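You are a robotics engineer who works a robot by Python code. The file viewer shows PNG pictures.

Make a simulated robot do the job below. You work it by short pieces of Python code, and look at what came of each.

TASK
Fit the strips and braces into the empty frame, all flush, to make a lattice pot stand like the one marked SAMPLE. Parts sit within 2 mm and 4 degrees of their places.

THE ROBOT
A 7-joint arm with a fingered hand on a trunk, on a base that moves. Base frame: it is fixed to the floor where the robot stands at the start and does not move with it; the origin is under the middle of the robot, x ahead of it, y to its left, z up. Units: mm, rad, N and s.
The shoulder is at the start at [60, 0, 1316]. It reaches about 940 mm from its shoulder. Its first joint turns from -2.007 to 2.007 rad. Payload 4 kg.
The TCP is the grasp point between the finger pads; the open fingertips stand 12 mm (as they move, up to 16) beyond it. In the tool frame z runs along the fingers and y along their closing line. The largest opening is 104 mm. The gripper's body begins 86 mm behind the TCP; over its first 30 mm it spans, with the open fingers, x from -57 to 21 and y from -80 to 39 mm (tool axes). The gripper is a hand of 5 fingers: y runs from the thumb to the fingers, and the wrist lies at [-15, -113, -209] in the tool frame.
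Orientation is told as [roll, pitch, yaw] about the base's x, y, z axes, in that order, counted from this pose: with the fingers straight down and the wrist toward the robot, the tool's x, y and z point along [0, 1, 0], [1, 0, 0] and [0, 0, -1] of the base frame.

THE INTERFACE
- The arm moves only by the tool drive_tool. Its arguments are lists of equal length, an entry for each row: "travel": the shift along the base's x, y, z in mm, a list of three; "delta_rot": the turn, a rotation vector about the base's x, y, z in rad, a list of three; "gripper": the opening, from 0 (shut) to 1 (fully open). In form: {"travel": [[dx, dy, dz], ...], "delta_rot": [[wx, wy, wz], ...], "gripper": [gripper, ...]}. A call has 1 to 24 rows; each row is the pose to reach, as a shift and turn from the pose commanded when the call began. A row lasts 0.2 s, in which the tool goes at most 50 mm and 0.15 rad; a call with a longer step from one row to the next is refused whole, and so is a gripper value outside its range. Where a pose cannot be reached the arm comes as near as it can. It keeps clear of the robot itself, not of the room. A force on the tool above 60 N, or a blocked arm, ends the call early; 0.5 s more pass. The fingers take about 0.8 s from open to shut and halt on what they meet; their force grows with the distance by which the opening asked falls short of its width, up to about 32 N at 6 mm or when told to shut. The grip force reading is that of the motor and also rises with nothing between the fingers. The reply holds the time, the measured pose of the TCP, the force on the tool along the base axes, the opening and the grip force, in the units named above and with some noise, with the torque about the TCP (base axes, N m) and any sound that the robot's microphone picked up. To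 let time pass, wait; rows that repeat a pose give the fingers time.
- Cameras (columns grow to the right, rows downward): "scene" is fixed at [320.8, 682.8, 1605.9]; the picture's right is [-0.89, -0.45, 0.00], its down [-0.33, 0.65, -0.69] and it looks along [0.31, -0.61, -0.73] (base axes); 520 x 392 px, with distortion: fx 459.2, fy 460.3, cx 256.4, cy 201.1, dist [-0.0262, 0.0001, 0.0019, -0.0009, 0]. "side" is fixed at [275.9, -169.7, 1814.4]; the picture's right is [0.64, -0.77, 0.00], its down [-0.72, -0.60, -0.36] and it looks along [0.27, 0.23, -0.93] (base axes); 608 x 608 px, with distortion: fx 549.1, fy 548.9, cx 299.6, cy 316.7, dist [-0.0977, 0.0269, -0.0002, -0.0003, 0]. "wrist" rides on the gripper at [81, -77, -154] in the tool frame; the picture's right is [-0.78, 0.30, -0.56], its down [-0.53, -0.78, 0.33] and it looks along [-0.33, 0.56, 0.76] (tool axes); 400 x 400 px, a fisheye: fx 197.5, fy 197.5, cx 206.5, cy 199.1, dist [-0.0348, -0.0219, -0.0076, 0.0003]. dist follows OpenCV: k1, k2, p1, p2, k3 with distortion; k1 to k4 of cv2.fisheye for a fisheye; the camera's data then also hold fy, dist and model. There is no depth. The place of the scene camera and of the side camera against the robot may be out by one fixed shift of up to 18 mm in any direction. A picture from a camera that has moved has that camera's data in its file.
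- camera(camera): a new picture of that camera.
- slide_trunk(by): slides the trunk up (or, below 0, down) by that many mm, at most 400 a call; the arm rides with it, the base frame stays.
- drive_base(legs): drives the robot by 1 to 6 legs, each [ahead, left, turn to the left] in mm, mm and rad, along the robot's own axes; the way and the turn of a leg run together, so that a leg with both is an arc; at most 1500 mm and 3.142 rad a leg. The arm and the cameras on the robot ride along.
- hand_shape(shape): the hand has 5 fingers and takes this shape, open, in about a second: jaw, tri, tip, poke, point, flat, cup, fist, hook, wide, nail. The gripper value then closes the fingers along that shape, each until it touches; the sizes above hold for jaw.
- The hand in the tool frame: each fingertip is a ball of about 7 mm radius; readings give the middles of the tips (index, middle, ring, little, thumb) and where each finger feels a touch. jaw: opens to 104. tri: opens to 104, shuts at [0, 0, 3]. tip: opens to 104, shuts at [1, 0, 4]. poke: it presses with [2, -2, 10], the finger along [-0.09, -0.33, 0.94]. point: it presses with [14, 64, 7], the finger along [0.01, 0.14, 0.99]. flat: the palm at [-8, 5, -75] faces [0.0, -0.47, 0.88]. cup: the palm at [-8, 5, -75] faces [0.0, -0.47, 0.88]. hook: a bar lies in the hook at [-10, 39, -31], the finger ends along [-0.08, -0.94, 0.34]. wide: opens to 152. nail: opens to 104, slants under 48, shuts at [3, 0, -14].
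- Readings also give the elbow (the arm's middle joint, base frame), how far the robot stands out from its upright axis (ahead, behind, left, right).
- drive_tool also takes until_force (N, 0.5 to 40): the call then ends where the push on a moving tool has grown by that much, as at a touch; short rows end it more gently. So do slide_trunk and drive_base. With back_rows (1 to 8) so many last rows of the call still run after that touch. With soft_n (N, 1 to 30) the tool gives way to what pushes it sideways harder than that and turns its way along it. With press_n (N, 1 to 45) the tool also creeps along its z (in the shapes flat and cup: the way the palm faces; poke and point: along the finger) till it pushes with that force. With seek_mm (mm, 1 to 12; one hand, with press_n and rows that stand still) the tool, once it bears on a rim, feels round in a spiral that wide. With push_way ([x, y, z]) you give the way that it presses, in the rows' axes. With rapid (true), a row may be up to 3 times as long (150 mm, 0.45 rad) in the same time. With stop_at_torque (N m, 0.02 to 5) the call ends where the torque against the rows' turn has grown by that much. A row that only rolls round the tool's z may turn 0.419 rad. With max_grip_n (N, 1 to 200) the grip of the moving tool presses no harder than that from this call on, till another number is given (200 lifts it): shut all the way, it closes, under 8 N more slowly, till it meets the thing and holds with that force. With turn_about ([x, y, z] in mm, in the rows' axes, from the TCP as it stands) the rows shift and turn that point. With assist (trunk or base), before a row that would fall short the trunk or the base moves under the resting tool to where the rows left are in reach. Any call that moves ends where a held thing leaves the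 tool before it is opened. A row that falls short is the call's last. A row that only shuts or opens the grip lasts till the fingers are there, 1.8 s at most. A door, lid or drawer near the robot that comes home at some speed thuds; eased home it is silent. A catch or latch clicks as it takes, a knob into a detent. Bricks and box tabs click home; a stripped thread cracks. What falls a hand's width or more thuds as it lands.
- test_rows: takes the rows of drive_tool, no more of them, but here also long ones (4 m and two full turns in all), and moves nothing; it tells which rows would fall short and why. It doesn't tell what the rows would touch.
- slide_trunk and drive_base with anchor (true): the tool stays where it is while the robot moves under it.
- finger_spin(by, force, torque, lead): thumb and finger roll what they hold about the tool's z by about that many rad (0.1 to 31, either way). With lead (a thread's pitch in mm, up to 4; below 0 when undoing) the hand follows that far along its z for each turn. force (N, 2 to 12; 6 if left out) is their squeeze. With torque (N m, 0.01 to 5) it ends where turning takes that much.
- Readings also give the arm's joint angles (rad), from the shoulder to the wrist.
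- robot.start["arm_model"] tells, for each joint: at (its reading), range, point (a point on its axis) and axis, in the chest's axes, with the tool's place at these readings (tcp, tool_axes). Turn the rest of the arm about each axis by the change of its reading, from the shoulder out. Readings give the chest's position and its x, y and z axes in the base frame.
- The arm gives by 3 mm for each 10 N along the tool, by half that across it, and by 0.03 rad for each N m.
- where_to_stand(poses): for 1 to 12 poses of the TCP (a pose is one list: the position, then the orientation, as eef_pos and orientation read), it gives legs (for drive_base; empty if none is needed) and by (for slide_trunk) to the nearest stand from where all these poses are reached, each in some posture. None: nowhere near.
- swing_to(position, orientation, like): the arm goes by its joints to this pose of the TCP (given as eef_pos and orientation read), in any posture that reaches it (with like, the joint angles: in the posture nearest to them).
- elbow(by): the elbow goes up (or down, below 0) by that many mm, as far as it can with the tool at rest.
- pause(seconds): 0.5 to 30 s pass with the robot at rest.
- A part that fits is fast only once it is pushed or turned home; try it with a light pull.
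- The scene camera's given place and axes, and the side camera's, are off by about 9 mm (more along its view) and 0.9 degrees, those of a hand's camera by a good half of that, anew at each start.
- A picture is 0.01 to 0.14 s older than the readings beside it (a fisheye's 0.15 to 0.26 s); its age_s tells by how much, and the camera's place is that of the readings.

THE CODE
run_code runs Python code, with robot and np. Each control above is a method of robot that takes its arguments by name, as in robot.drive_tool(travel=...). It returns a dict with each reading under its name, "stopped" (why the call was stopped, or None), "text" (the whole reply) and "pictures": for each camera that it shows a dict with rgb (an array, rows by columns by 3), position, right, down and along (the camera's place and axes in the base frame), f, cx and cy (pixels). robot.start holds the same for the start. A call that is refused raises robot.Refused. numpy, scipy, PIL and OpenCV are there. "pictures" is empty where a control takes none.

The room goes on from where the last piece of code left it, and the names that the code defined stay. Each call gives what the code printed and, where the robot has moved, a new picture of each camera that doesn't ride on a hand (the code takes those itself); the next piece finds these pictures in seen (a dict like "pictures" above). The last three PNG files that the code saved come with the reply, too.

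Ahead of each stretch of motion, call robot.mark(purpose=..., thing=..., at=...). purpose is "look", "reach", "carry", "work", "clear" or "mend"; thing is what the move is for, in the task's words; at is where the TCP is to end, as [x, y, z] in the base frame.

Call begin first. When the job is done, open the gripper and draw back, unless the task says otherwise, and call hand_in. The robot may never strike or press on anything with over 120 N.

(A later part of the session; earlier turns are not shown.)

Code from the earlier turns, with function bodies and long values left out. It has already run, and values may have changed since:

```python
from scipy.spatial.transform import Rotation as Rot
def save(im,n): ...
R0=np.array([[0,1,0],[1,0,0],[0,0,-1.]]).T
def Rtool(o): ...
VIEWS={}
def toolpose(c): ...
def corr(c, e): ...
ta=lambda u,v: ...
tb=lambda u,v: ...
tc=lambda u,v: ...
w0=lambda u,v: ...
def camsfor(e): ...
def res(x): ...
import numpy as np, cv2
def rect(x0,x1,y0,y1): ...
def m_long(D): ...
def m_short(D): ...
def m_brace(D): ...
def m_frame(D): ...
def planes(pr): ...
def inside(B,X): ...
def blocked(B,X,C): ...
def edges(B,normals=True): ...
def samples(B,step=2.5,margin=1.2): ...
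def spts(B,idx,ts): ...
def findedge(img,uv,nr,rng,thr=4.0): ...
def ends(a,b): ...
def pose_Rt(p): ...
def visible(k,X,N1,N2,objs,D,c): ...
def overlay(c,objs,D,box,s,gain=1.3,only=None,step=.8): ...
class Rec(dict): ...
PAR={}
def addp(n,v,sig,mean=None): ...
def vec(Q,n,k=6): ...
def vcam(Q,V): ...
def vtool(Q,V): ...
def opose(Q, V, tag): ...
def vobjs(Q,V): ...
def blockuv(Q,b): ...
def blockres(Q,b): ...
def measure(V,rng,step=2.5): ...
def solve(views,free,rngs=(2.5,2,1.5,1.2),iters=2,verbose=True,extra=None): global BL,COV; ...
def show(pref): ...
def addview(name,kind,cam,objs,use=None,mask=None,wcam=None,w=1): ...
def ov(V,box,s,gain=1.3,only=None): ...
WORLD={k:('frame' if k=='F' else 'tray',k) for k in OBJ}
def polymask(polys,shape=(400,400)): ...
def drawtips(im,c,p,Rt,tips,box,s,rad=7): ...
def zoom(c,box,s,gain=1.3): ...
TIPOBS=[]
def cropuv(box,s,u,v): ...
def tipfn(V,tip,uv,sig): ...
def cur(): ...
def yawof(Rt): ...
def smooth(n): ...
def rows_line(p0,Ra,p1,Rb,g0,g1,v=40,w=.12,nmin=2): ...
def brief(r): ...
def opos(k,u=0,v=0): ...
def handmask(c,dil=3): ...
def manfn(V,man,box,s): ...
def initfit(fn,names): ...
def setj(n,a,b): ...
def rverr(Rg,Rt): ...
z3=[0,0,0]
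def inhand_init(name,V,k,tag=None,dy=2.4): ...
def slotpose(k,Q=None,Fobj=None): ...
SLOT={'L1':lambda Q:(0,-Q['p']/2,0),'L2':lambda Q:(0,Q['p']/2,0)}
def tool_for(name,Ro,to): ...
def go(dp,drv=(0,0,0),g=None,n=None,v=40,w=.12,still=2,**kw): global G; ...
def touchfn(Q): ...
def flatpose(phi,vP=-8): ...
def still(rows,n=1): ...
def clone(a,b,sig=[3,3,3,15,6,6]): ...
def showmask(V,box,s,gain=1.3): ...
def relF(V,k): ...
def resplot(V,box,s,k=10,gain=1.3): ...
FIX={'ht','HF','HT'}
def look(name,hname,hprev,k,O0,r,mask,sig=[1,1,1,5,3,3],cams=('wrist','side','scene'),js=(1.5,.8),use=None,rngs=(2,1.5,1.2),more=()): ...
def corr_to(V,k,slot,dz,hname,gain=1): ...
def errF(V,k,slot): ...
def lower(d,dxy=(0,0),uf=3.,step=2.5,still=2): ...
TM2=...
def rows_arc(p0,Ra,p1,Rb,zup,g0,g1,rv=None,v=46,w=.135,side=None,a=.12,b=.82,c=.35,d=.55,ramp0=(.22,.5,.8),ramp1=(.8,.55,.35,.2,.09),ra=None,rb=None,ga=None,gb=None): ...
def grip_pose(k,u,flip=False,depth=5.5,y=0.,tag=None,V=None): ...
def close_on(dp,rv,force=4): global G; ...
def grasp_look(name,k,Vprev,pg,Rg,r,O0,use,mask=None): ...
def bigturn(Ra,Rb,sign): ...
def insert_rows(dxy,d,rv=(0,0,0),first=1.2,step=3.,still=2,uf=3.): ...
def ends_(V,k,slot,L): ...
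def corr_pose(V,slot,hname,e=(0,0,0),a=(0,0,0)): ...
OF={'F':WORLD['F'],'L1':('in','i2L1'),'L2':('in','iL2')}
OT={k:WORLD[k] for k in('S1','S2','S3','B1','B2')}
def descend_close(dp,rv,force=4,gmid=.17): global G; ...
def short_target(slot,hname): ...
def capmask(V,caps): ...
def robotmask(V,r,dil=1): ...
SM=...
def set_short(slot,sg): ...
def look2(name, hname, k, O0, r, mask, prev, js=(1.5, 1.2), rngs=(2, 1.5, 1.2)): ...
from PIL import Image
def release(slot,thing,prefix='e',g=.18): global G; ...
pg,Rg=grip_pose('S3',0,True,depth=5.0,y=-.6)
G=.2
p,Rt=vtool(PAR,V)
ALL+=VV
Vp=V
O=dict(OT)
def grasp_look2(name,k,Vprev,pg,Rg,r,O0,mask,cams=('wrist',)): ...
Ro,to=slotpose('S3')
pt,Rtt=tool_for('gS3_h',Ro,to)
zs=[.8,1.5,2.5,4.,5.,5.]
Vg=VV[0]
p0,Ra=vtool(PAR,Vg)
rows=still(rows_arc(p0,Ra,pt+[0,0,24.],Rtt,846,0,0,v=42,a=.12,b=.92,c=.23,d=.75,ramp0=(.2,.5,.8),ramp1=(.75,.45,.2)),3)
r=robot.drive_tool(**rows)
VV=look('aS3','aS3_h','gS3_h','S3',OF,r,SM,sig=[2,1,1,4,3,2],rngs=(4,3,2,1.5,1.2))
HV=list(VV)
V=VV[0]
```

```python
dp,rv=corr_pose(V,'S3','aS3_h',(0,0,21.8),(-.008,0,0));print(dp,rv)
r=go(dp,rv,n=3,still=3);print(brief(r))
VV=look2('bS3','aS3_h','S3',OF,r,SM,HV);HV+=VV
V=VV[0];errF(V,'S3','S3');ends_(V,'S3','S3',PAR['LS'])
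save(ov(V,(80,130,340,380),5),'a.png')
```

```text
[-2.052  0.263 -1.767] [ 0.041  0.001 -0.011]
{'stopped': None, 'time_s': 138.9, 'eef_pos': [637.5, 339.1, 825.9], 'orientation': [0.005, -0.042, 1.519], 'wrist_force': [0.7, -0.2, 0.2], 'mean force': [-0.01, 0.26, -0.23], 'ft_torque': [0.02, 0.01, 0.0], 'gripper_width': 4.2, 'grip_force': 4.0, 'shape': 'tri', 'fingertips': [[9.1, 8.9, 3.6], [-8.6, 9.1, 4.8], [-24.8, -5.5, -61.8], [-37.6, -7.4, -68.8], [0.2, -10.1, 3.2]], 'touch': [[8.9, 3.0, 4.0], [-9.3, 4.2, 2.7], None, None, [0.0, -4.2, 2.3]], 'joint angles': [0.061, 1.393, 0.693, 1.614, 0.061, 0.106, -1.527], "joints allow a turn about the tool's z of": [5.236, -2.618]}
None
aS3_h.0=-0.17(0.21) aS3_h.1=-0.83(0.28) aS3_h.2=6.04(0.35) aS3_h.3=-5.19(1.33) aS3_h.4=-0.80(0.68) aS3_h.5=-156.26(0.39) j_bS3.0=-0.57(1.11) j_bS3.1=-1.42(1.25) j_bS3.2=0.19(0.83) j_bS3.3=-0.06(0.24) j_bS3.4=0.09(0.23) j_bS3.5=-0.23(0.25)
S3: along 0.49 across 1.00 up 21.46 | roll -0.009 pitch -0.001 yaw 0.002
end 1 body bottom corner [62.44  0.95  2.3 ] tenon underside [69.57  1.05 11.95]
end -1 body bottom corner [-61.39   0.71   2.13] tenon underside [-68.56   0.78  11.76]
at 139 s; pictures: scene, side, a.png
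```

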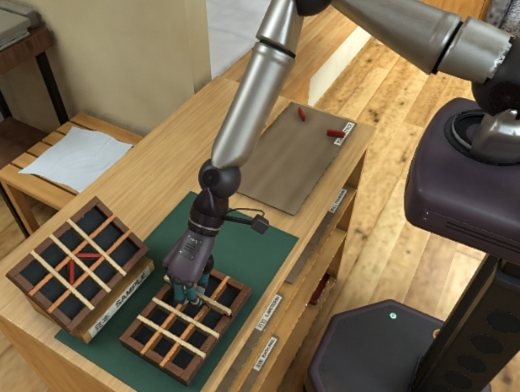

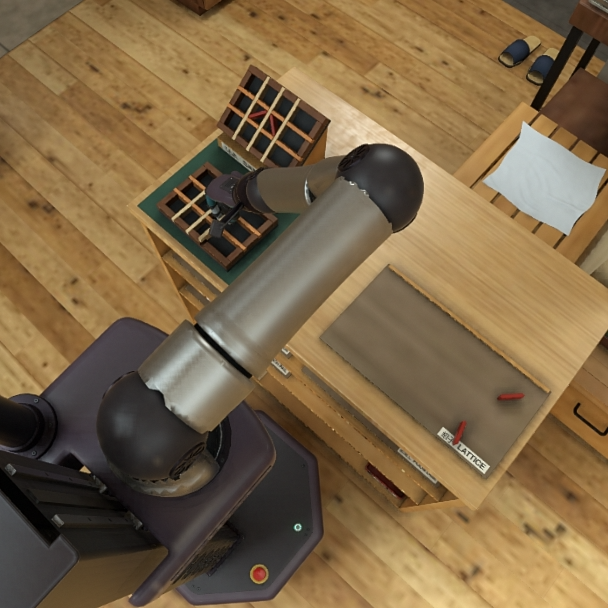

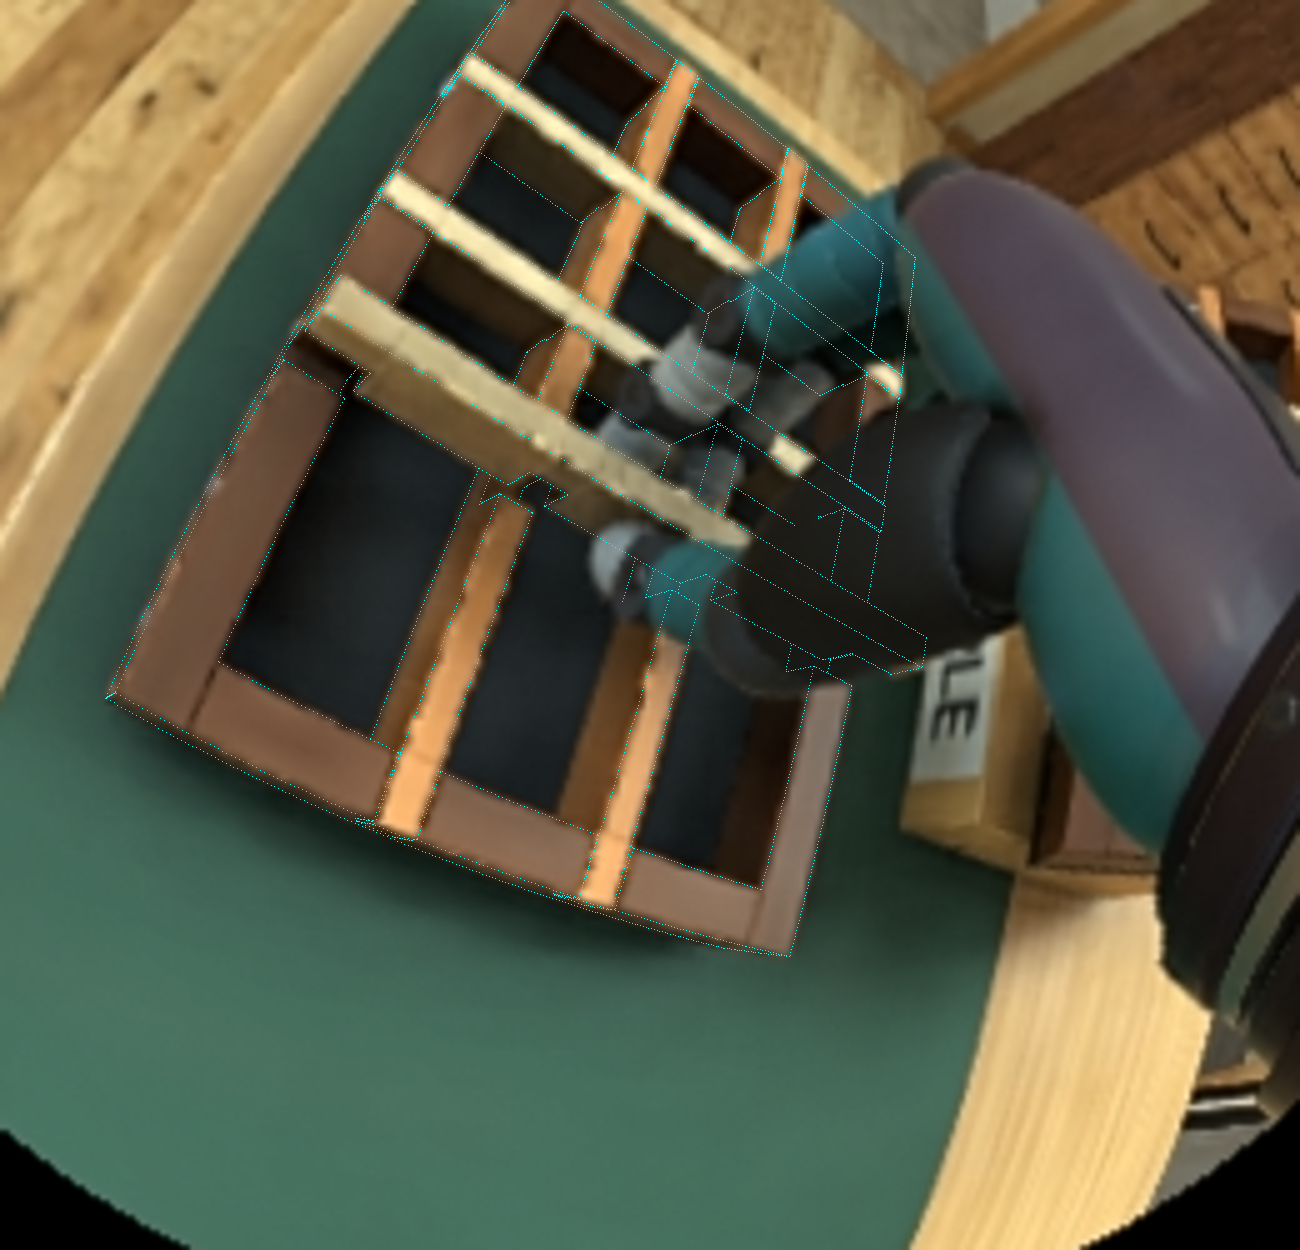

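```python
e,a=errF(V,'S3','S3')
dp,rv=corr_pose(V,'S3','aS3_h',(0,0,e[2]));print(dp,rv)
d=e[2]-12.
zs=[.2,.8,1.6,4,7,d,d,d,d]
r=robot.drive_tool(travel=[[float(dp[0]*.8),float(dp[1]*.9),-float(z)] for z in zs],delta_rot=[z3]*len(zs),gripper=[G]*len(zs),until_force=3.)
print(brief(r))
if r['stopped']: r=robot.pause(seconds=.5)
VV=look('cS3','cS3_h','aS3_h','S3',OF,r,SM,sig=[.4,.3,.4,2,2,1])
V=VV[0];errF(V,'S3','S3');ends_(V,'S3','S3',PAR['LS'])
save(ov(V,(80,130,340,380),5),'a.png')
```

```text
S3: along 0.49 across 1.00 up 21.46 | roll -0.009 pitch -0.001 yaw 0.002
[-0.546 -0.923  0.005] [ 0.009  0.001 -0.002]
{'stopped': None, 'time_s': 140.9, 'eef_pos': [636.8, 339.7, 815.9], 'orientation': [0.005, -0.042, 1.519], 'wrist_force': [0.0, -0.1, 0.0], 'mean force': [0.28, 0.32, -0.5], 'ft_torque': [0.02, -0.02, 0.01], 'gripper_width': 2.4, 'grip_force': 4.0, 'shape': 'tri', 'fingertips': [[9.1, 8.9, 3.6], [-8.6, 9.1, 4.8], [-24.8, -5.5, -61.8], [-37.6, -7.4, -68.8], [-0.4, -11.1, 3.3]], 'touch': [[9.4, 3.0, 4.6], [-9.5, 3.3, 4.1], None, None, [0.0, -5.3, 3.1]], 'joint angles': [0.063, 1.419, 0.691, 1.599, 0.051, 0.103, -1.536], "joints allow a turn about the tool's z of": [4.712, -2.618]}
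None
cS3 wrist 988 med px 0.26; cS3 side 1030 med px 0.13; cS3 scene 1273 med px 0.13; 
cS3_h.0=-0.49(0.20) cS3_h.1=-0.81(0.25) cS3_h.2=5.62(0.30) cS3_h.3=-3.83(1.47) cS3_h.4=-0.90(0.76) cS3_h.5=-157.69(0.44) j_cS3.0=-0.33(1.06) j_cS3.1=-0.09(1.21) j_cS3.2=0.00(0.81) j_cS3.3=-0.81(0.22) j_cS3.4=-1.18(0.22) j_cS3.5=-0.50(0.24)
S3: along 0.44 across 0.01 up 11.30 | roll 0.006 pitch -0.002 yaw -0.012
end 1 body bottom corner [62.38 -0.61 -7.83] tenon underside [69.52 -0.75  1.83]
end -1 body bottom corner [-61.43   0.86  -8.06] tenon underside [-68.6    0.89   1.57]
at 141 s; pictures: scene, side, a.png
```

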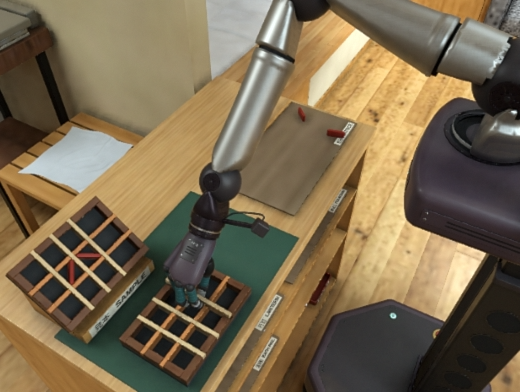

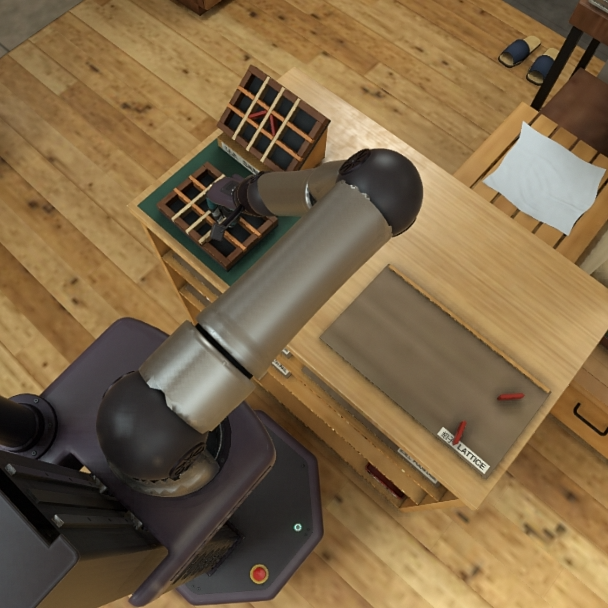

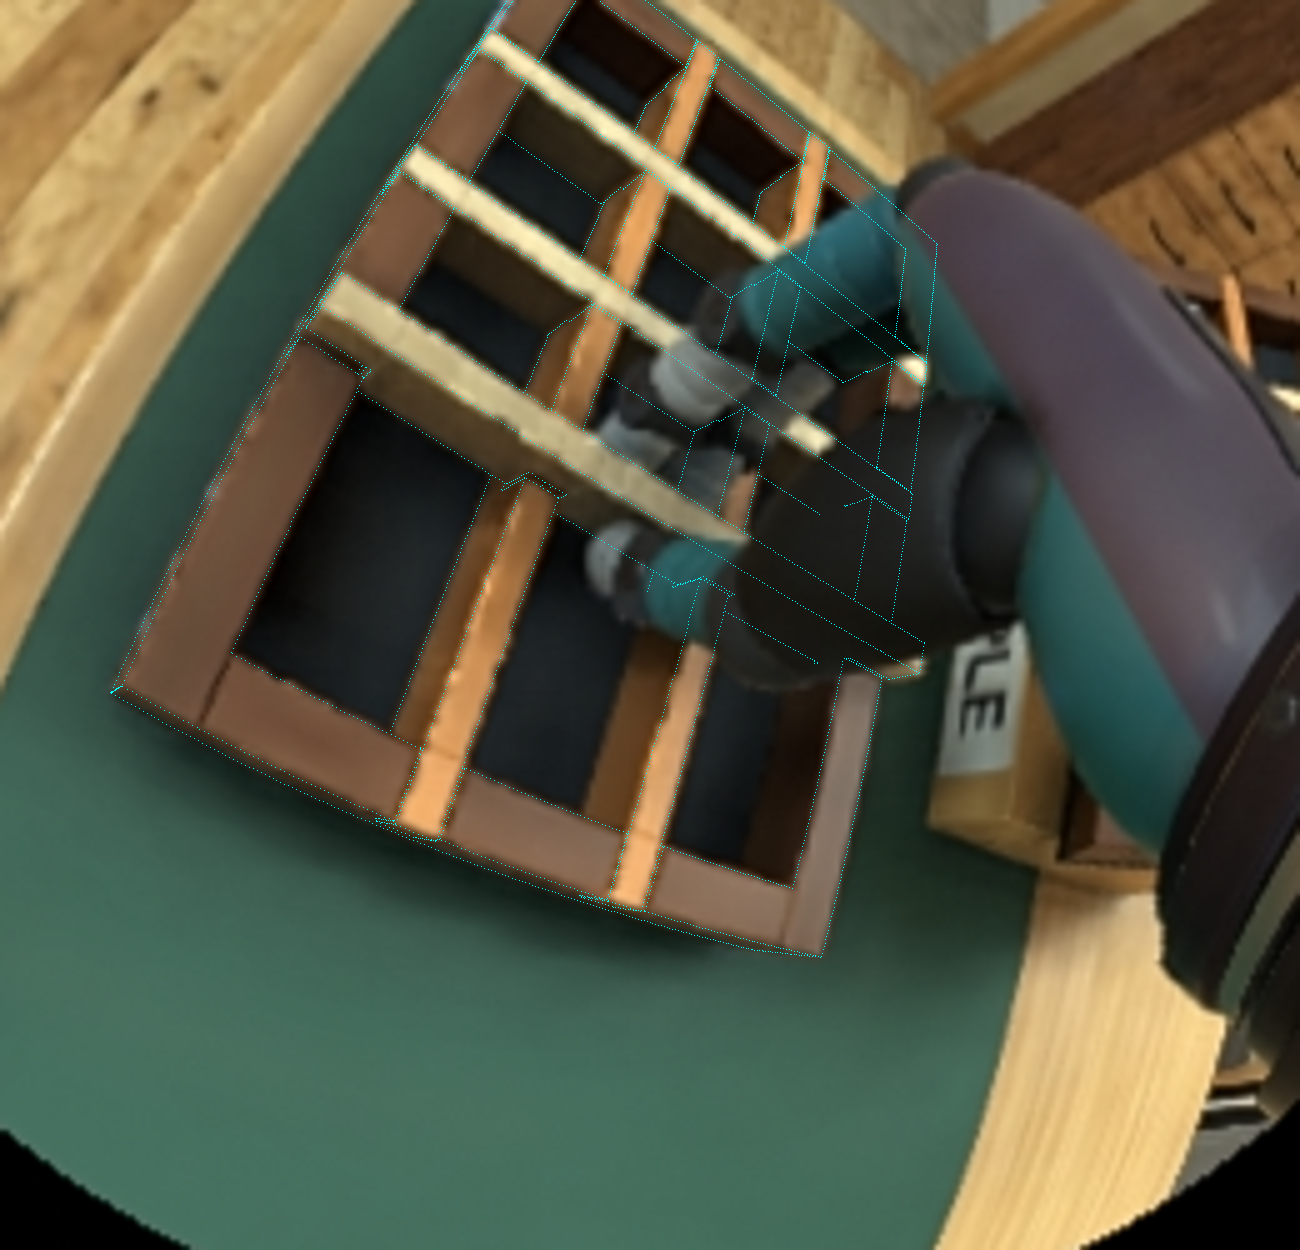

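```python
e,a=errF(V,'S3','S3')
dp,rv=corr_pose(V,'S3','cS3_h',(0,0,e[2]));print(dp,rv)
d=e[2]-3.
zs=[0,.4,1.2,3,5.5,d,d,d,d]
r=robot.drive_tool(travel=[[float(dp[0]*.6),float(dp[1]*.6),-float(z)] for z in zs],delta_rot=[[0,0,float(rv[2])]]*len(zs),gripper=[G]*len(zs),until_force=3.)
print(brief(r))
if r['stopped']: r=robot.pause(seconds=.5)
VV=look('dS3','dS3_h','cS3_h','S3',OF,r,SM,sig=[.4,.3,.4,2,3,1])
V=VV[0];errF(V,'S3','S3');ends_(V,'S3','S3',PAR['LS'])
save(ov(V,(80,130,340,380),5),'a.png')
```

```text
S3: along 0.44 across 0.01 up 11.30 | roll 0.006 pitch -0.002 yaw -0.012
[-0.459 -0.034 -0.003] [-0.006  0.002  0.012]
{'stopped': None, 'time_s': 142.9, 'eef_pos': [639.0, 340.4, 808.6], 'orientation': [0.007, -0.044, 1.526], 'wrist_force': [0.7, -0.3, 0.7], 'mean force': [0.01, -0.26, -0.1], 'ft_torque': [0.03, -0.03, -0.02], 'gripper_width': 2.4, 'grip_force': 4.2, 'shape': 'tri', 'fingertips': [[9.1, 8.9, 3.6], [-8.6, 9.1, 4.8], [-24.8, -5.5, -61.8], [-37.6, -7.4, -68.8], [-0.4, -11.1, 3.3]], 'touch': [[8.7, 2.6, 4.2], [-9.4, 2.9, 4.1], None, None, [-0.5, -4.7, 2.6]], 'joint angles': [0.059, 1.44, 0.689, 1.581, 0.04, 0.108, -1.543], "joints allow a turn about the tool's z of": [4.538, -2.618]}
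None
dS3 wrist 966 med px 0.27; dS3 side 1032 med px 0.13; dS3 scene 1263 med px 0.14; 
dS3_h.0=-0.69(0.20) dS3_h.1=-0.79(0.25) dS3_h.2=5.62(0.31) dS3_h.3=-3.20(1.59) dS3_h.4=-0.69(0.82) dS3_h.5=-157.19(0.47) j_dS3.0=-0.81(1.05) j_dS3.1=-0.13(1.19) j_dS3.2=-0.41(0.80) j_dS3.3=-0.37(0.21) j_dS3.4=-0.20(0.21) j_dS3.5=-0.53(0.23)
S3: along 0.10 across 0.28 up 3.44 | roll 0.010 pitch 0.000 yaw 0.001
end 1 body bottom corner [ 62.01   0.57 -15.83] tenon underside [69.16  0.48 -6.19]
end -1 body bottom corner [-61.82   0.38 -15.77] tenon underside [-68.97   0.27  -6.13]
at 143 s; pictures: scene, side, a.png
```

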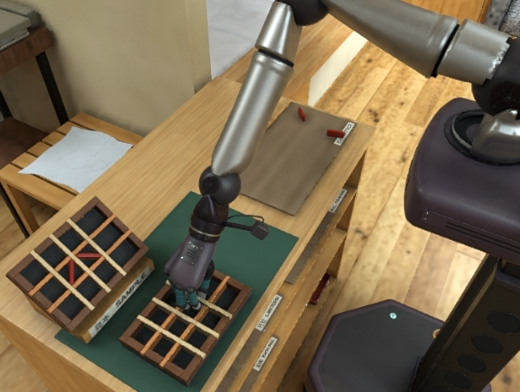

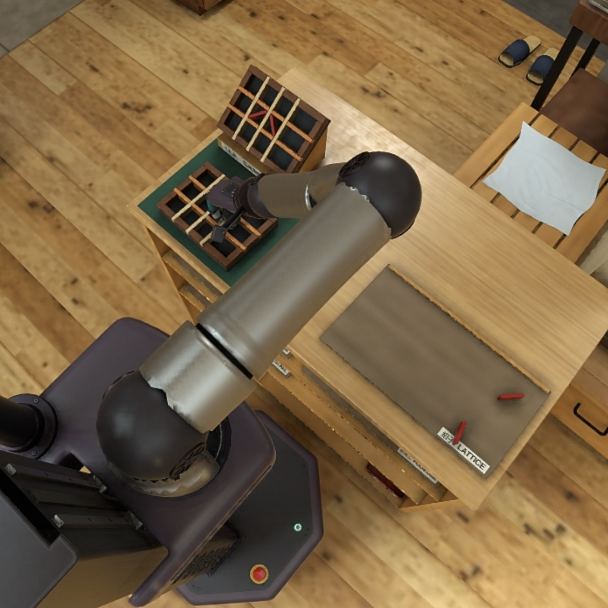

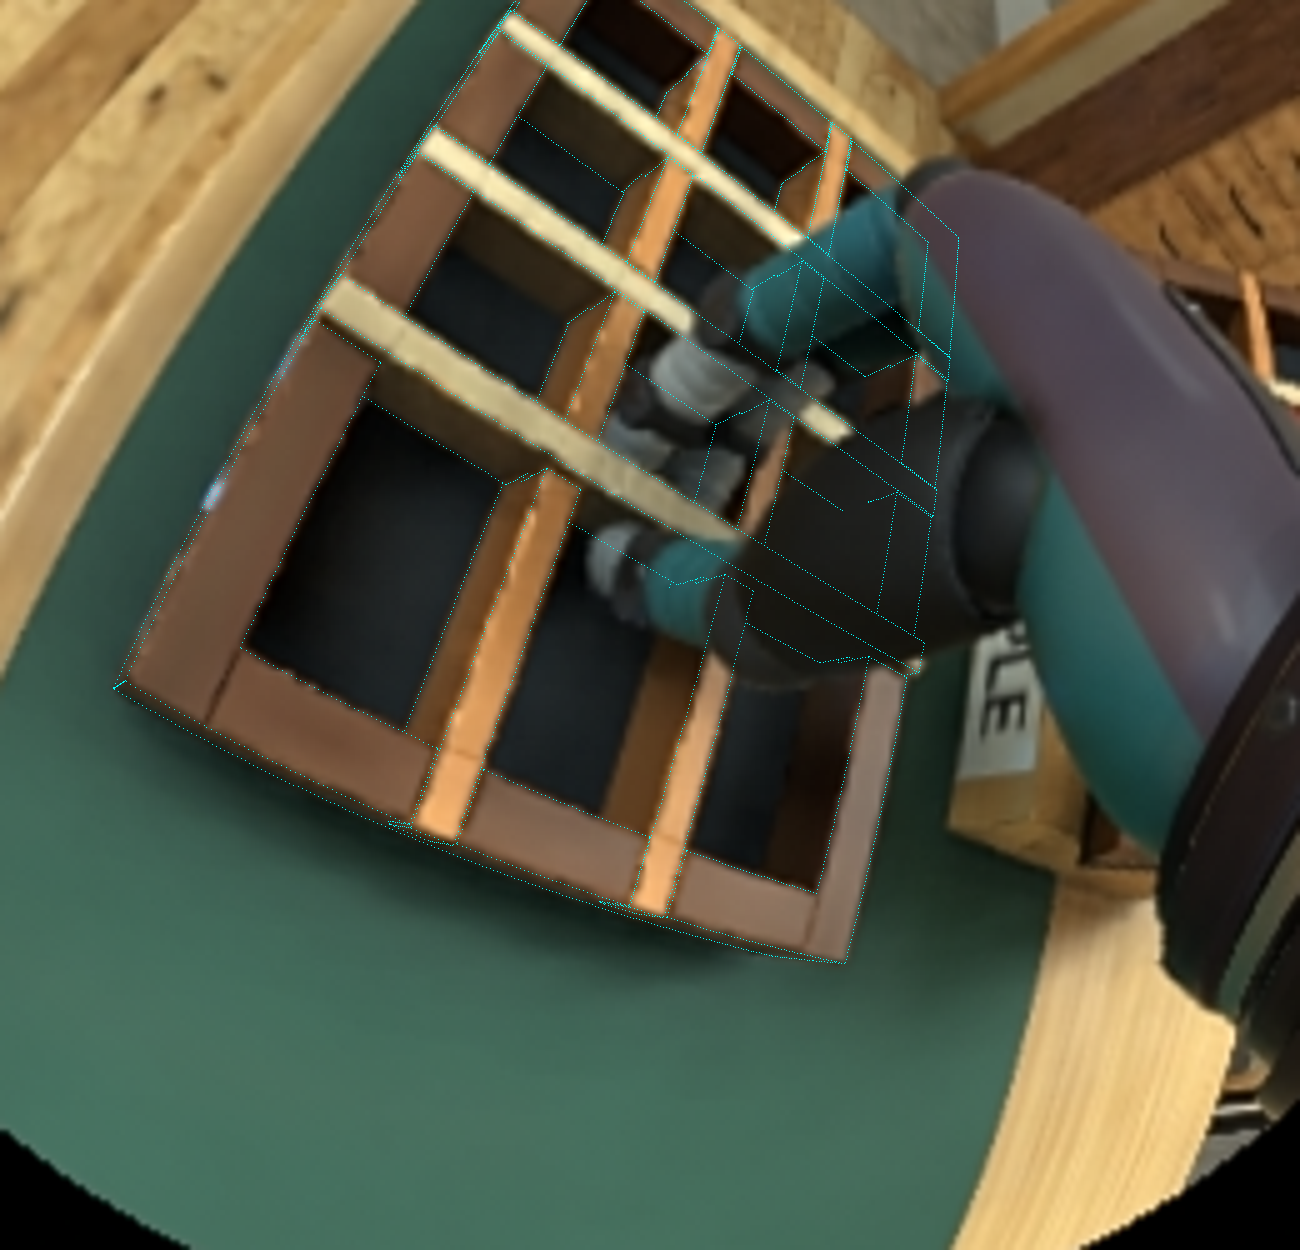

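```python
VV,r=release('S3','short strip');V=VV[0]
save(ov(V,(80,130,340,380),5),'a.png')
save(zoom('scene',(0,185,170,345),7),'b.png') if False else None
c=VIEWS['eS3']['scene'];Image.fromarray(c['rgb'].clip(0,255).astype(np.uint8)).crop((0,185,170,345)).resize((1190,1120),Image.BICUBIC).save('b.png')
c=VIEWS['hS3']['side'];Image.fromarray(c['rgb'].clip(0,255).astype(np.uint8)).crop((150,55,340,280)).resize((1140,1350),Image.BICUBIC).save('c.png')
```

```text
{'stopped': None, 'time_s': 145.2, 'eef_pos': [637.3, 338.3, 812.0], 'orientation': [0.007, -0.044, 1.524], 'wrist_force': [0.5, 0.1, -0.2], 'ft_torque': [0.04, 0.02, 0.01], 'gripper_width': 16.5, 'grip_force': 0.0, 'shape': 'tri', 'fingertips': [[9.1, 15.6, 4.0], [-10.0, 17.5, 3.8], [-25.8, -6.7, -56.1], [-37.1, -7.5, -62.2], [0.2, -17.1, 3.1]], 'joint angles': [0.061, 1.431, 0.689, 1.587, 0.044, 0.11, -1.539], "joints allow a turn about the tool's z of": [4.712, -2.618]}
None
eS3 wrist 937 med px 0.26; eS3 side 1032 med px 0.13; eS3 scene 1264 med px 0.14; 
iS3.0=-33.62(0.26) iS3.1=0.11(0.43) iS3.2=0.11(0.45) iS3.3=0.00(1.87) iS3.4=-0.15(0.94) iS3.5=-157.12(0.52) j_eS3.0=-0.54(1.07) j_eS3.1=-0.23(1.20) j_eS3.2=1.27(0.81) j_eS3.3=-0.93(0.21) j_eS3.4=-0.02(0.21) j_eS3.5=-1.04(0.23)
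S3: along 0.01 across 0.36 up 0.11 | roll 0.000 pitch -0.002 yaw -0.000
at 145 s; pictures: scene, side, a.png, b.png, c.png
```

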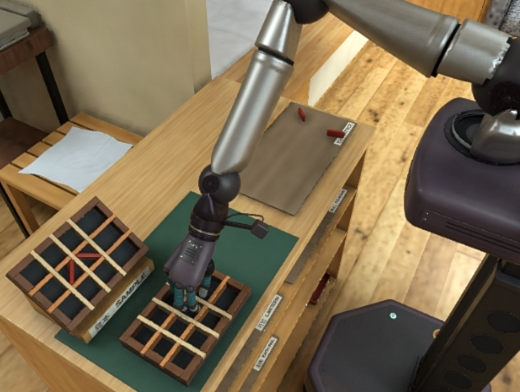

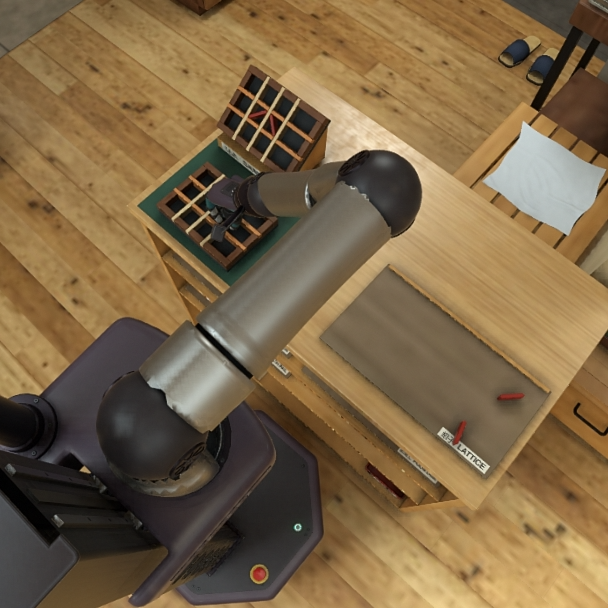

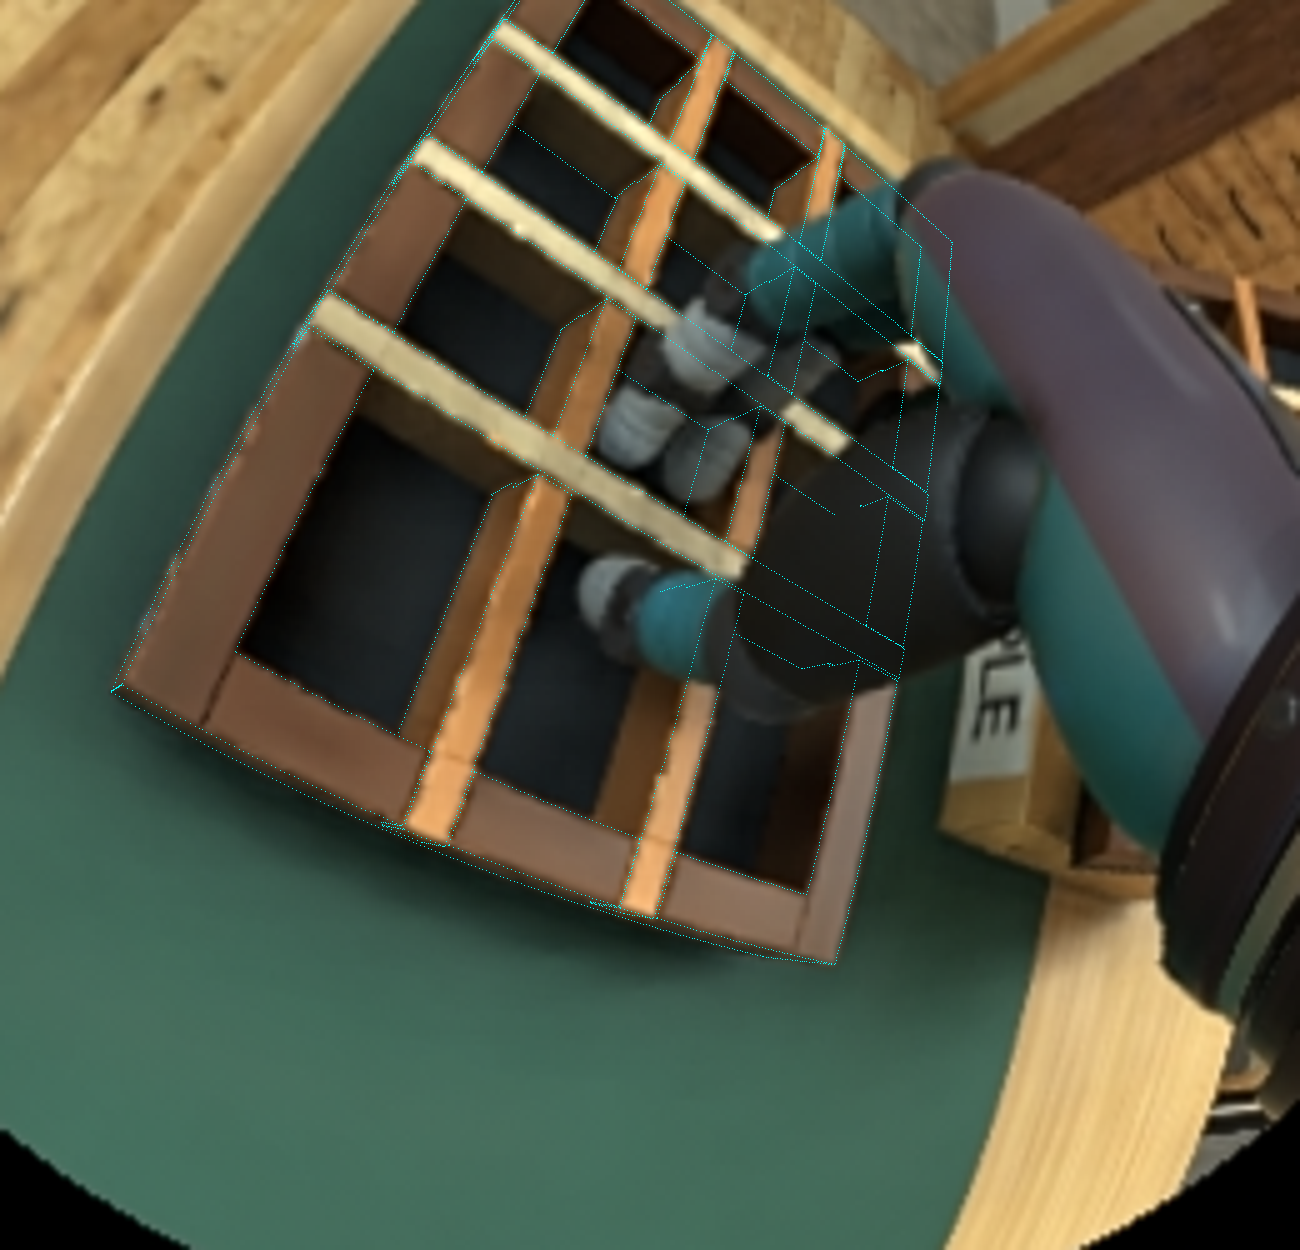

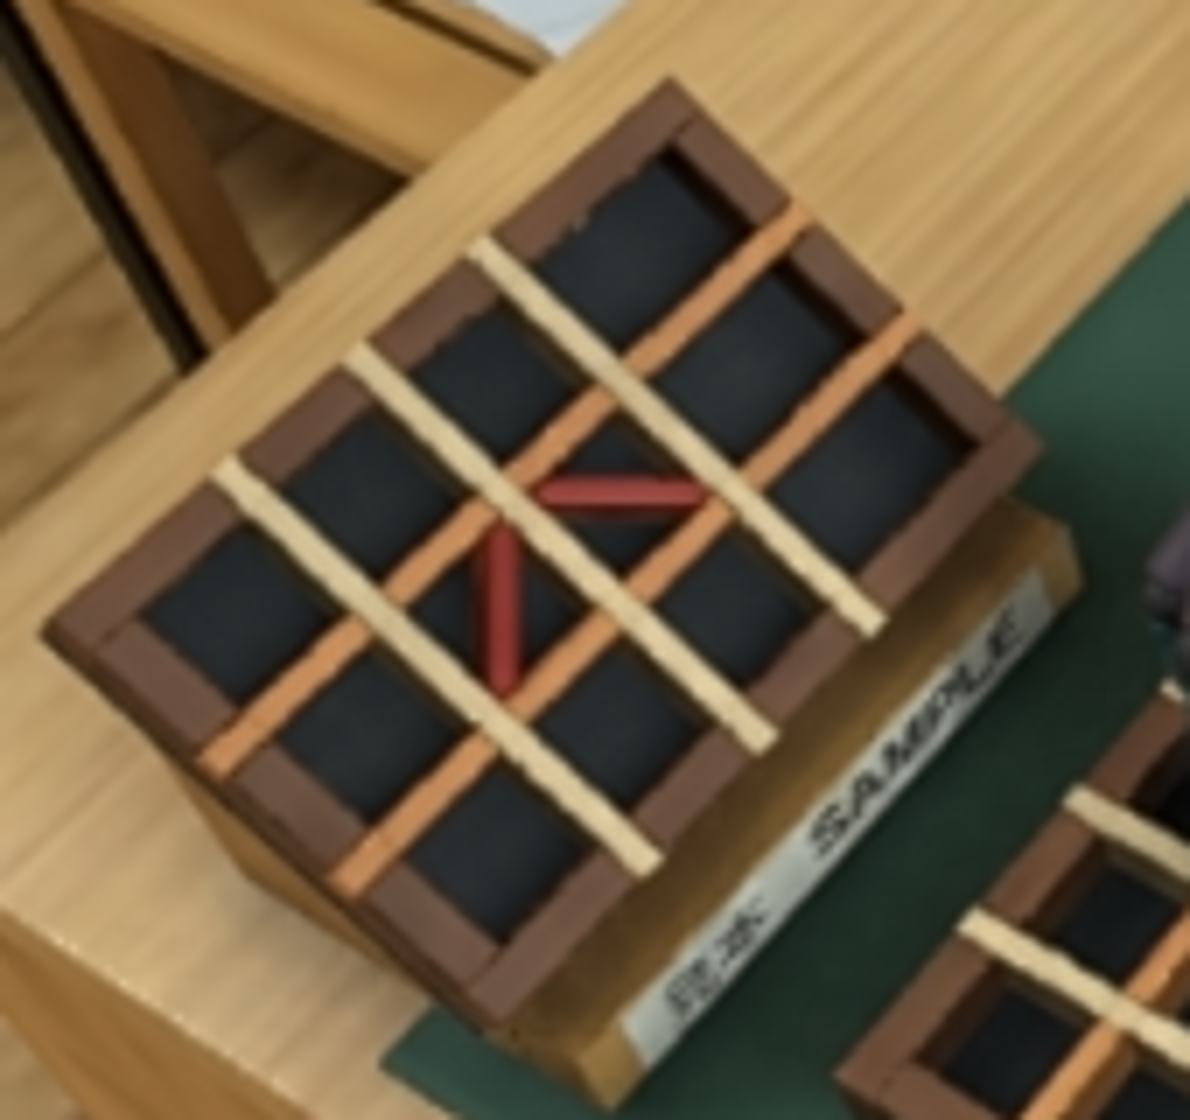

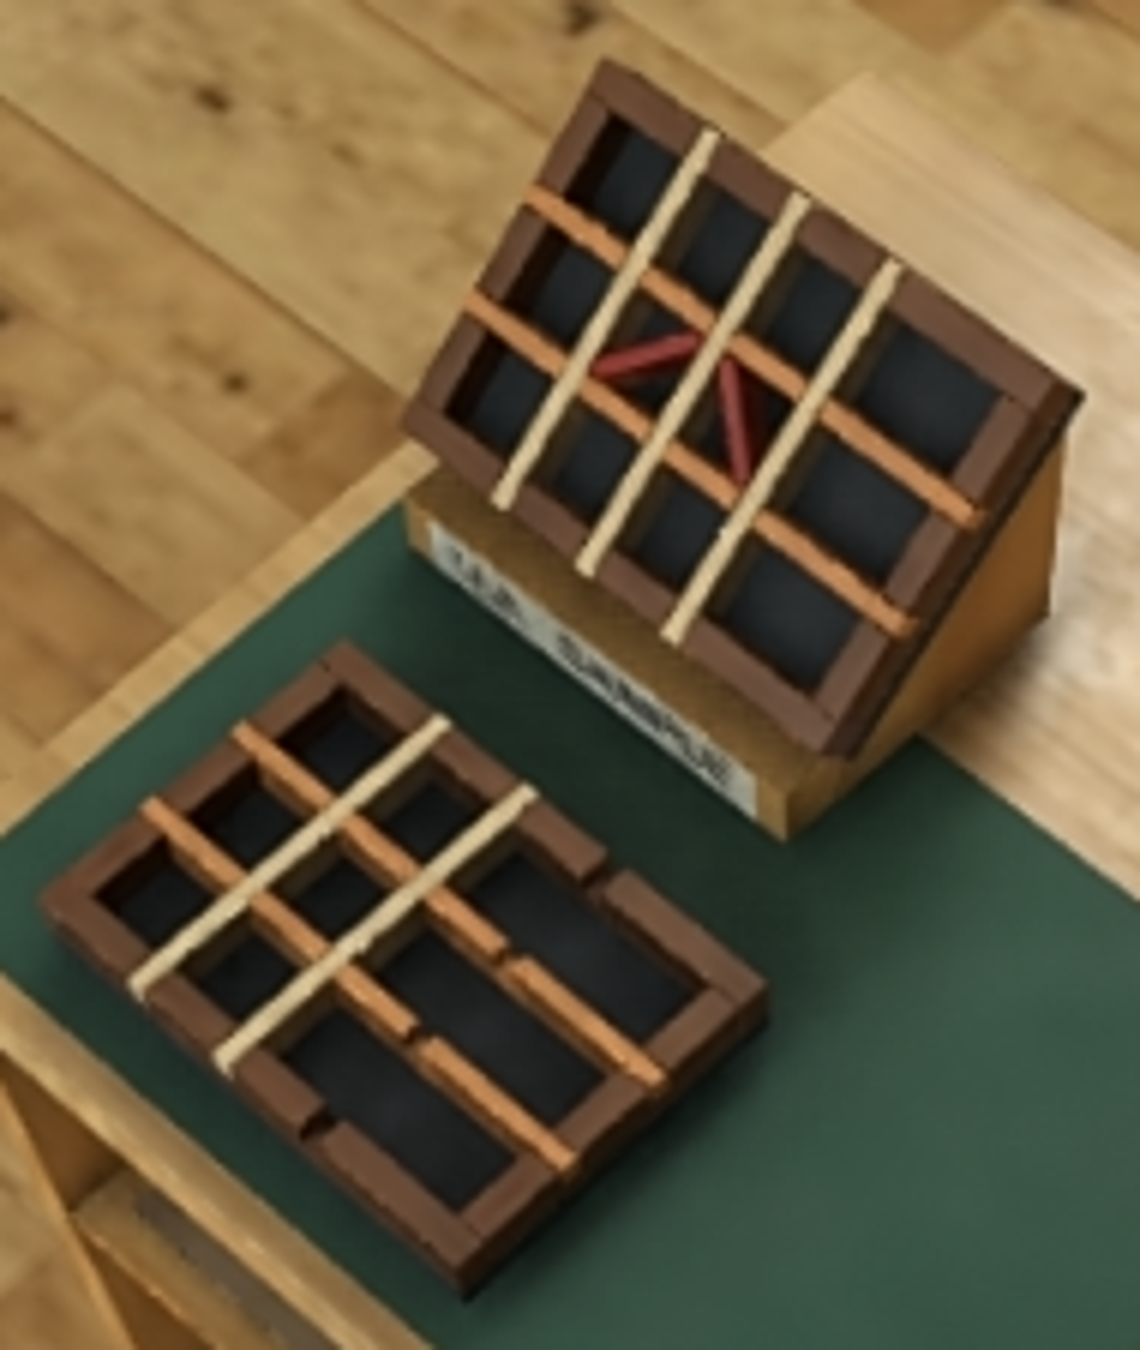

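```python
OF['S3']=('in','iS3');ALL+=VV
import time as _t;t0=_t.time()
print(len(ALL),[x['name'] for x in ALL][-20:])
solve(ALL,lambda n:n not in FIX,rngs=(1.2,),iters=3,extra=TIPOBS+[touchfn],verbose=False);print(_t.time()-t0)
show(lambda n:n.startswith(('iS1','iS2','iS3','i2L1','iL2','B1','B2','F.')) or '.' not in n)
def cellslot(a,b,ang):
    return lambda Q:((Q[f'i{a}.0']+Q[f'i{b}.0'])/2,(Q['i2L1.1']+Q['iL2.1'])/2,ang)
SLOT['B1']=cellslot('S1','S2',-3*np.pi/4);SLOT['B2']=cellslot('S2','S3',-np.pi/4)
print(SLOT['B1'](PAR),SLOT['B2'](PAR))
for nm in ('hS2','hS3'):
    W=[x for x in ALL if x['name']==nm][0]
    save(ov(W,(170,260,230,335) if nm=='hS2' else (150,140,215,185),16),nm+'.png')
```

```text
49 ['aL2', 'pL2', 'pL2', 'pL2', 'hS1', 'aS1', 'aS1', 'aS1', 'eS1', 'eS1', 'eS1', 'hS2', 'eS2', 'eS2', 'eS2', 'hS3', 'hS3', 'eS3', 'eS3', 'eS3']
31.25536608695984
LL=215.74(0.28) LS=152.34(0.29) w=7.97(0.05) H=19.23(0.09) ws=8.60(0.11) tl=14.18(0.20) hn=9.64(0.11) hs=10.12(0.60) ht=9.60(0.00) n1=54.16(0.08) p=44.02(0.06) LB=48.65(0.54) wb=6.69(0.24) kb=3.97(0.54) HB=18.87(0.34) FL=215.39(0.23) FS=151.59(0.18) r=13.87(0.05) HF=19.20(0.00) HT=23.00(0.00) wf=8.50(0.07) hf=9.76(0.17) bias_side=-0.08(0.02) bias_scene=-0.03(0.02) bias_wrist=-0.14(0.02) zF=810.10(0.44) zT=787.00(0.47) B1.x=709.99(0.67) B1.y=-323.90(0.66) B1.a=-82.67(1.55) B2.x=589.82(0.43) B2.y=-286.67(0.42) B2.a=23.21(0.76) F.x=638.29(0.24) F.y=371.24(0.24) F.a=152.35(0.08) i2L1.0=0.01(0.11) i2L1.1=-21.73(0.06) i2L1.2=0.24(0.11) i2L1.3=-0.33(0.66) i2L1.4=-0.10(0.16) i2L1.5=-0.02(0.08) iL2_h.0=0.15(0.00) iL2_h.1=-11.78(0.00) iL2_h.2=8.12(0.00) iL2_h.3=-8.28(0.00) iL2_h.4=-7.15(0.00) iL2_h.5=-151.97(0.00) iL2.0=-0.18(0.12) iL2.1=22.25(0.07) iL2.2=0.41(0.15) iL2.3=-0.37(0.51) iL2.4=0.05(0.20) iL2.5=0.07(0.09) iS1.0=54.22(0.12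) iS1.1=0.23(0.27) iS1.2=0.12(0.19) iS1.3=0.20(1.26) iS1.4=0.05(0.38) iS1.5=-156.96(0.20) iS2.0=10.18(0.14) iS2.1=-0.07(0.32) iS2.2=0.14(0.26) iS2.3=0.01(1.62) iS2.4=0.09(0.52) iS2.5=157.05(0.28) iS3.0=-33.59(0.26) iS3.1=0.06(0.44) iS3.2=0.13(0.46) iS3.3=-0.01(1.87) iS3.4=-0.14(0.94) iS3.5=-157.09(0.52)
(np.float64(32.20133378976981), np.float64(0.2573723385418383), -2.356194490192345) (np.float64(-11.702926636982536), np.float64(0.2573723385418383), -0.7853981633974483)
at 145 s; pictures: hS2.png, hS3.png
```

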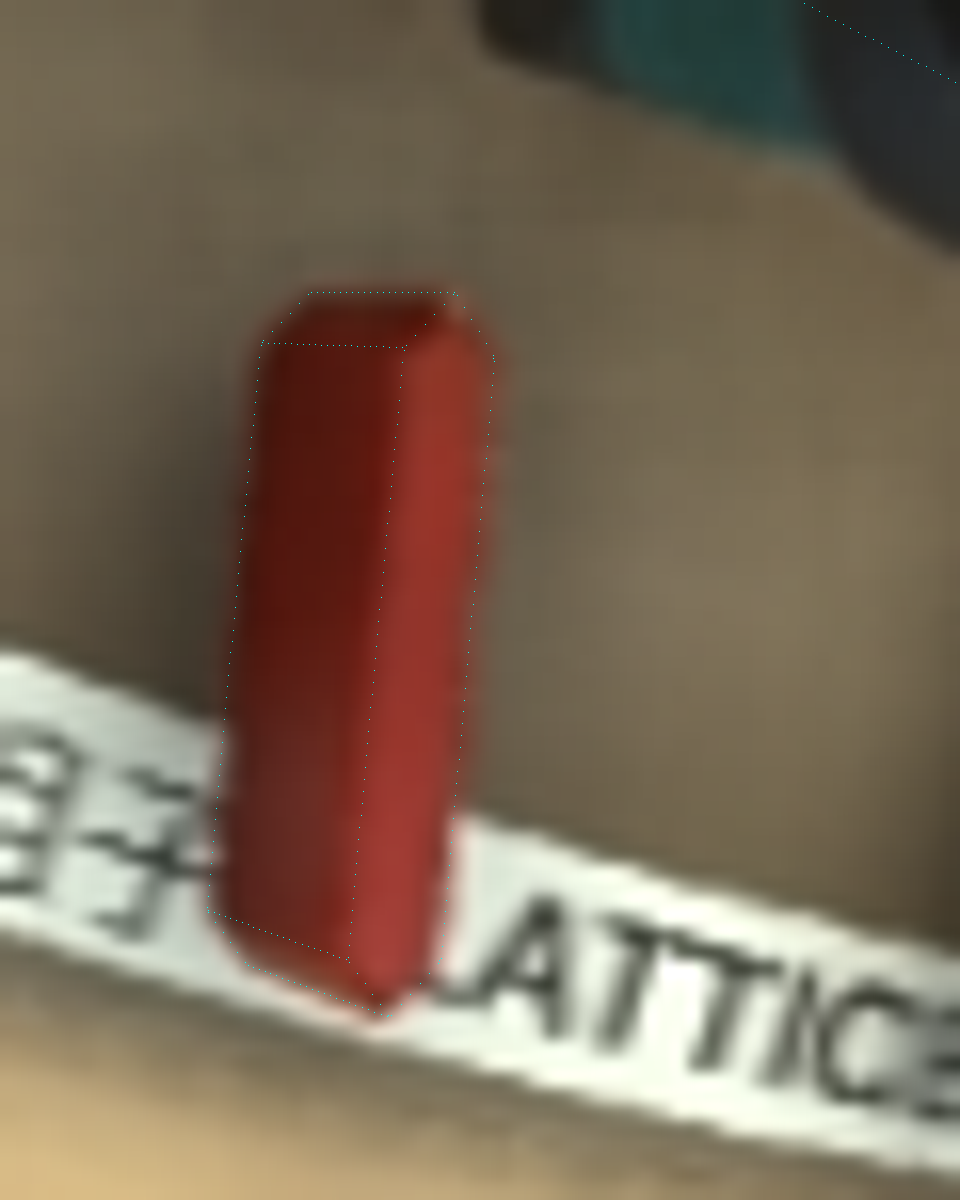

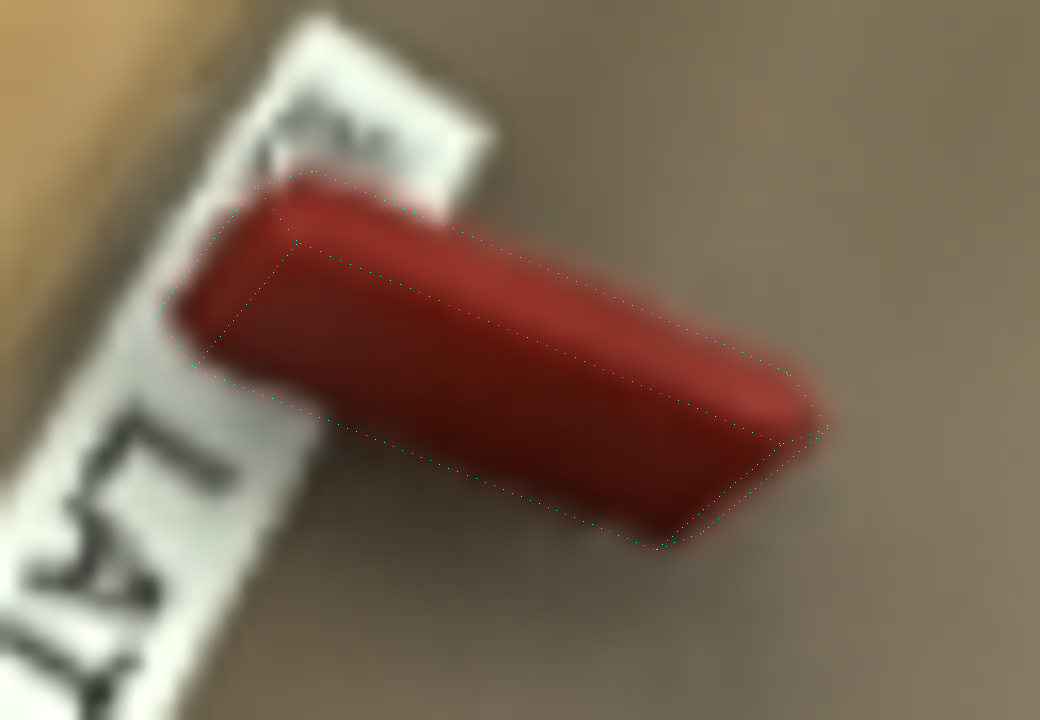

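```python
p0,Ra=vtool(PAR,VV[0])
pg,Rg=grip_pose('B1',0,True,depth=2.2,y=-.6);print(pg,yawof(Rg))
rows=still(rows_arc(p0,Ra,pg+[0,0,20],Rg,858,G,.2,a=.11,b=.93,c=.22,d=.68,ramp0=(.12,.3,.6,.85),ramp1=(.75,.45,.2)),3)
print(np.array(rows['travel']).round(1)[[0,1,2,3,-8,-7,-6,-5,-4]]+p0.round(1),len(rows['travel']))
t=robot.test_rows(**rows)['text'];print(t[:200])
assert t.startswith('every row')
robot.mark(purpose='reach',thing='brace',at=list(map(float,pg)))
r=robot.drive_tool(**rows);G=.2;print(brief(r))
VV=look('hB1',None,None,None,OT,r,TM2,cams=('wrist','side','scene'),js=(2,1),rngs=(4,3,2,1.5,1.2))
V=VV[0];p,Rt=vtool(PAR,V);print(p,pg-p,rverr(Rg,Rt))
save(ov(V,(110,140,310,330),6),'a.png')
```

```text
[ 710.433 -323.489  803.672] [0.    0.    0.744]
[[ 636.1  339.   816.1]
 [ 636.1  339.   829.2]
 [ 637.2  328.8  851.8]
 [ 641.3  293.   858. ]
 [ 699.9 -229.   855.3]
 [ 704.7 -272.   848.7]
 [ 708.2 -303.4  840.1]
 [ 710.2 -321.   831.5]
 [ 710.5 -323.5  823.7]] 23
every row is in reach
fingertips at the last pose, as now bent (base frame): [[717.0, -306.0, 821.0], [730.0, -318.0, 821.0], [723.0, -346.0, 881.0], [730.0, -356.0, 887.0], [699.0, -335.0, 822.0]]
{'stopped': None, 'time_s': 150.5, 'eef_pos': [711.8, -323.5, 825.3], 'orientation': [-0.006, -0.004, 0.747], 'wrist_force': [0.1, 0.4, -1.0], 'mean force': [0.18, 0.1, 0.12], 'ft_torque': [0.01, 0.0, 0.01], 'gripper_width': 16.7, 'grip_force': 0.1, 'shape': 'tri', 'fingertips': [[9.3, 16.1, 3.4], [-10.0, 17.5, 3.8], [-25.8, -6.7, -56.1], [-37.1, -7.5, -62.2], [0.2, -17.1, 3.1]], 'joint angles': [1.136, 1.478, 0.595, 1.038, 0.058, 0.792, -1.829], "joints allow a turn about the tool's z of": [4.014, -1.047]}
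None
hB1 wrist 140 med px 0.37; hB1 side 156 med px 0.16; hB1 scene 141 med px 0.16; 
j_hB1.0=-0.18(1.88) j_hB1.1=-0.58(1.84) j_hB1.2=1.11(1.75) j_hB1.3=0.20(0.47) j_hB1.4=-0.27(0.39) j_hB1.5=0.76(0.72)
[ 710.948 -324.134  824.086] [ -0.515   0.645 -20.414] [ 0.003  0.008 -0.004]
at 151 s; pictures: scene, side, a.png
```

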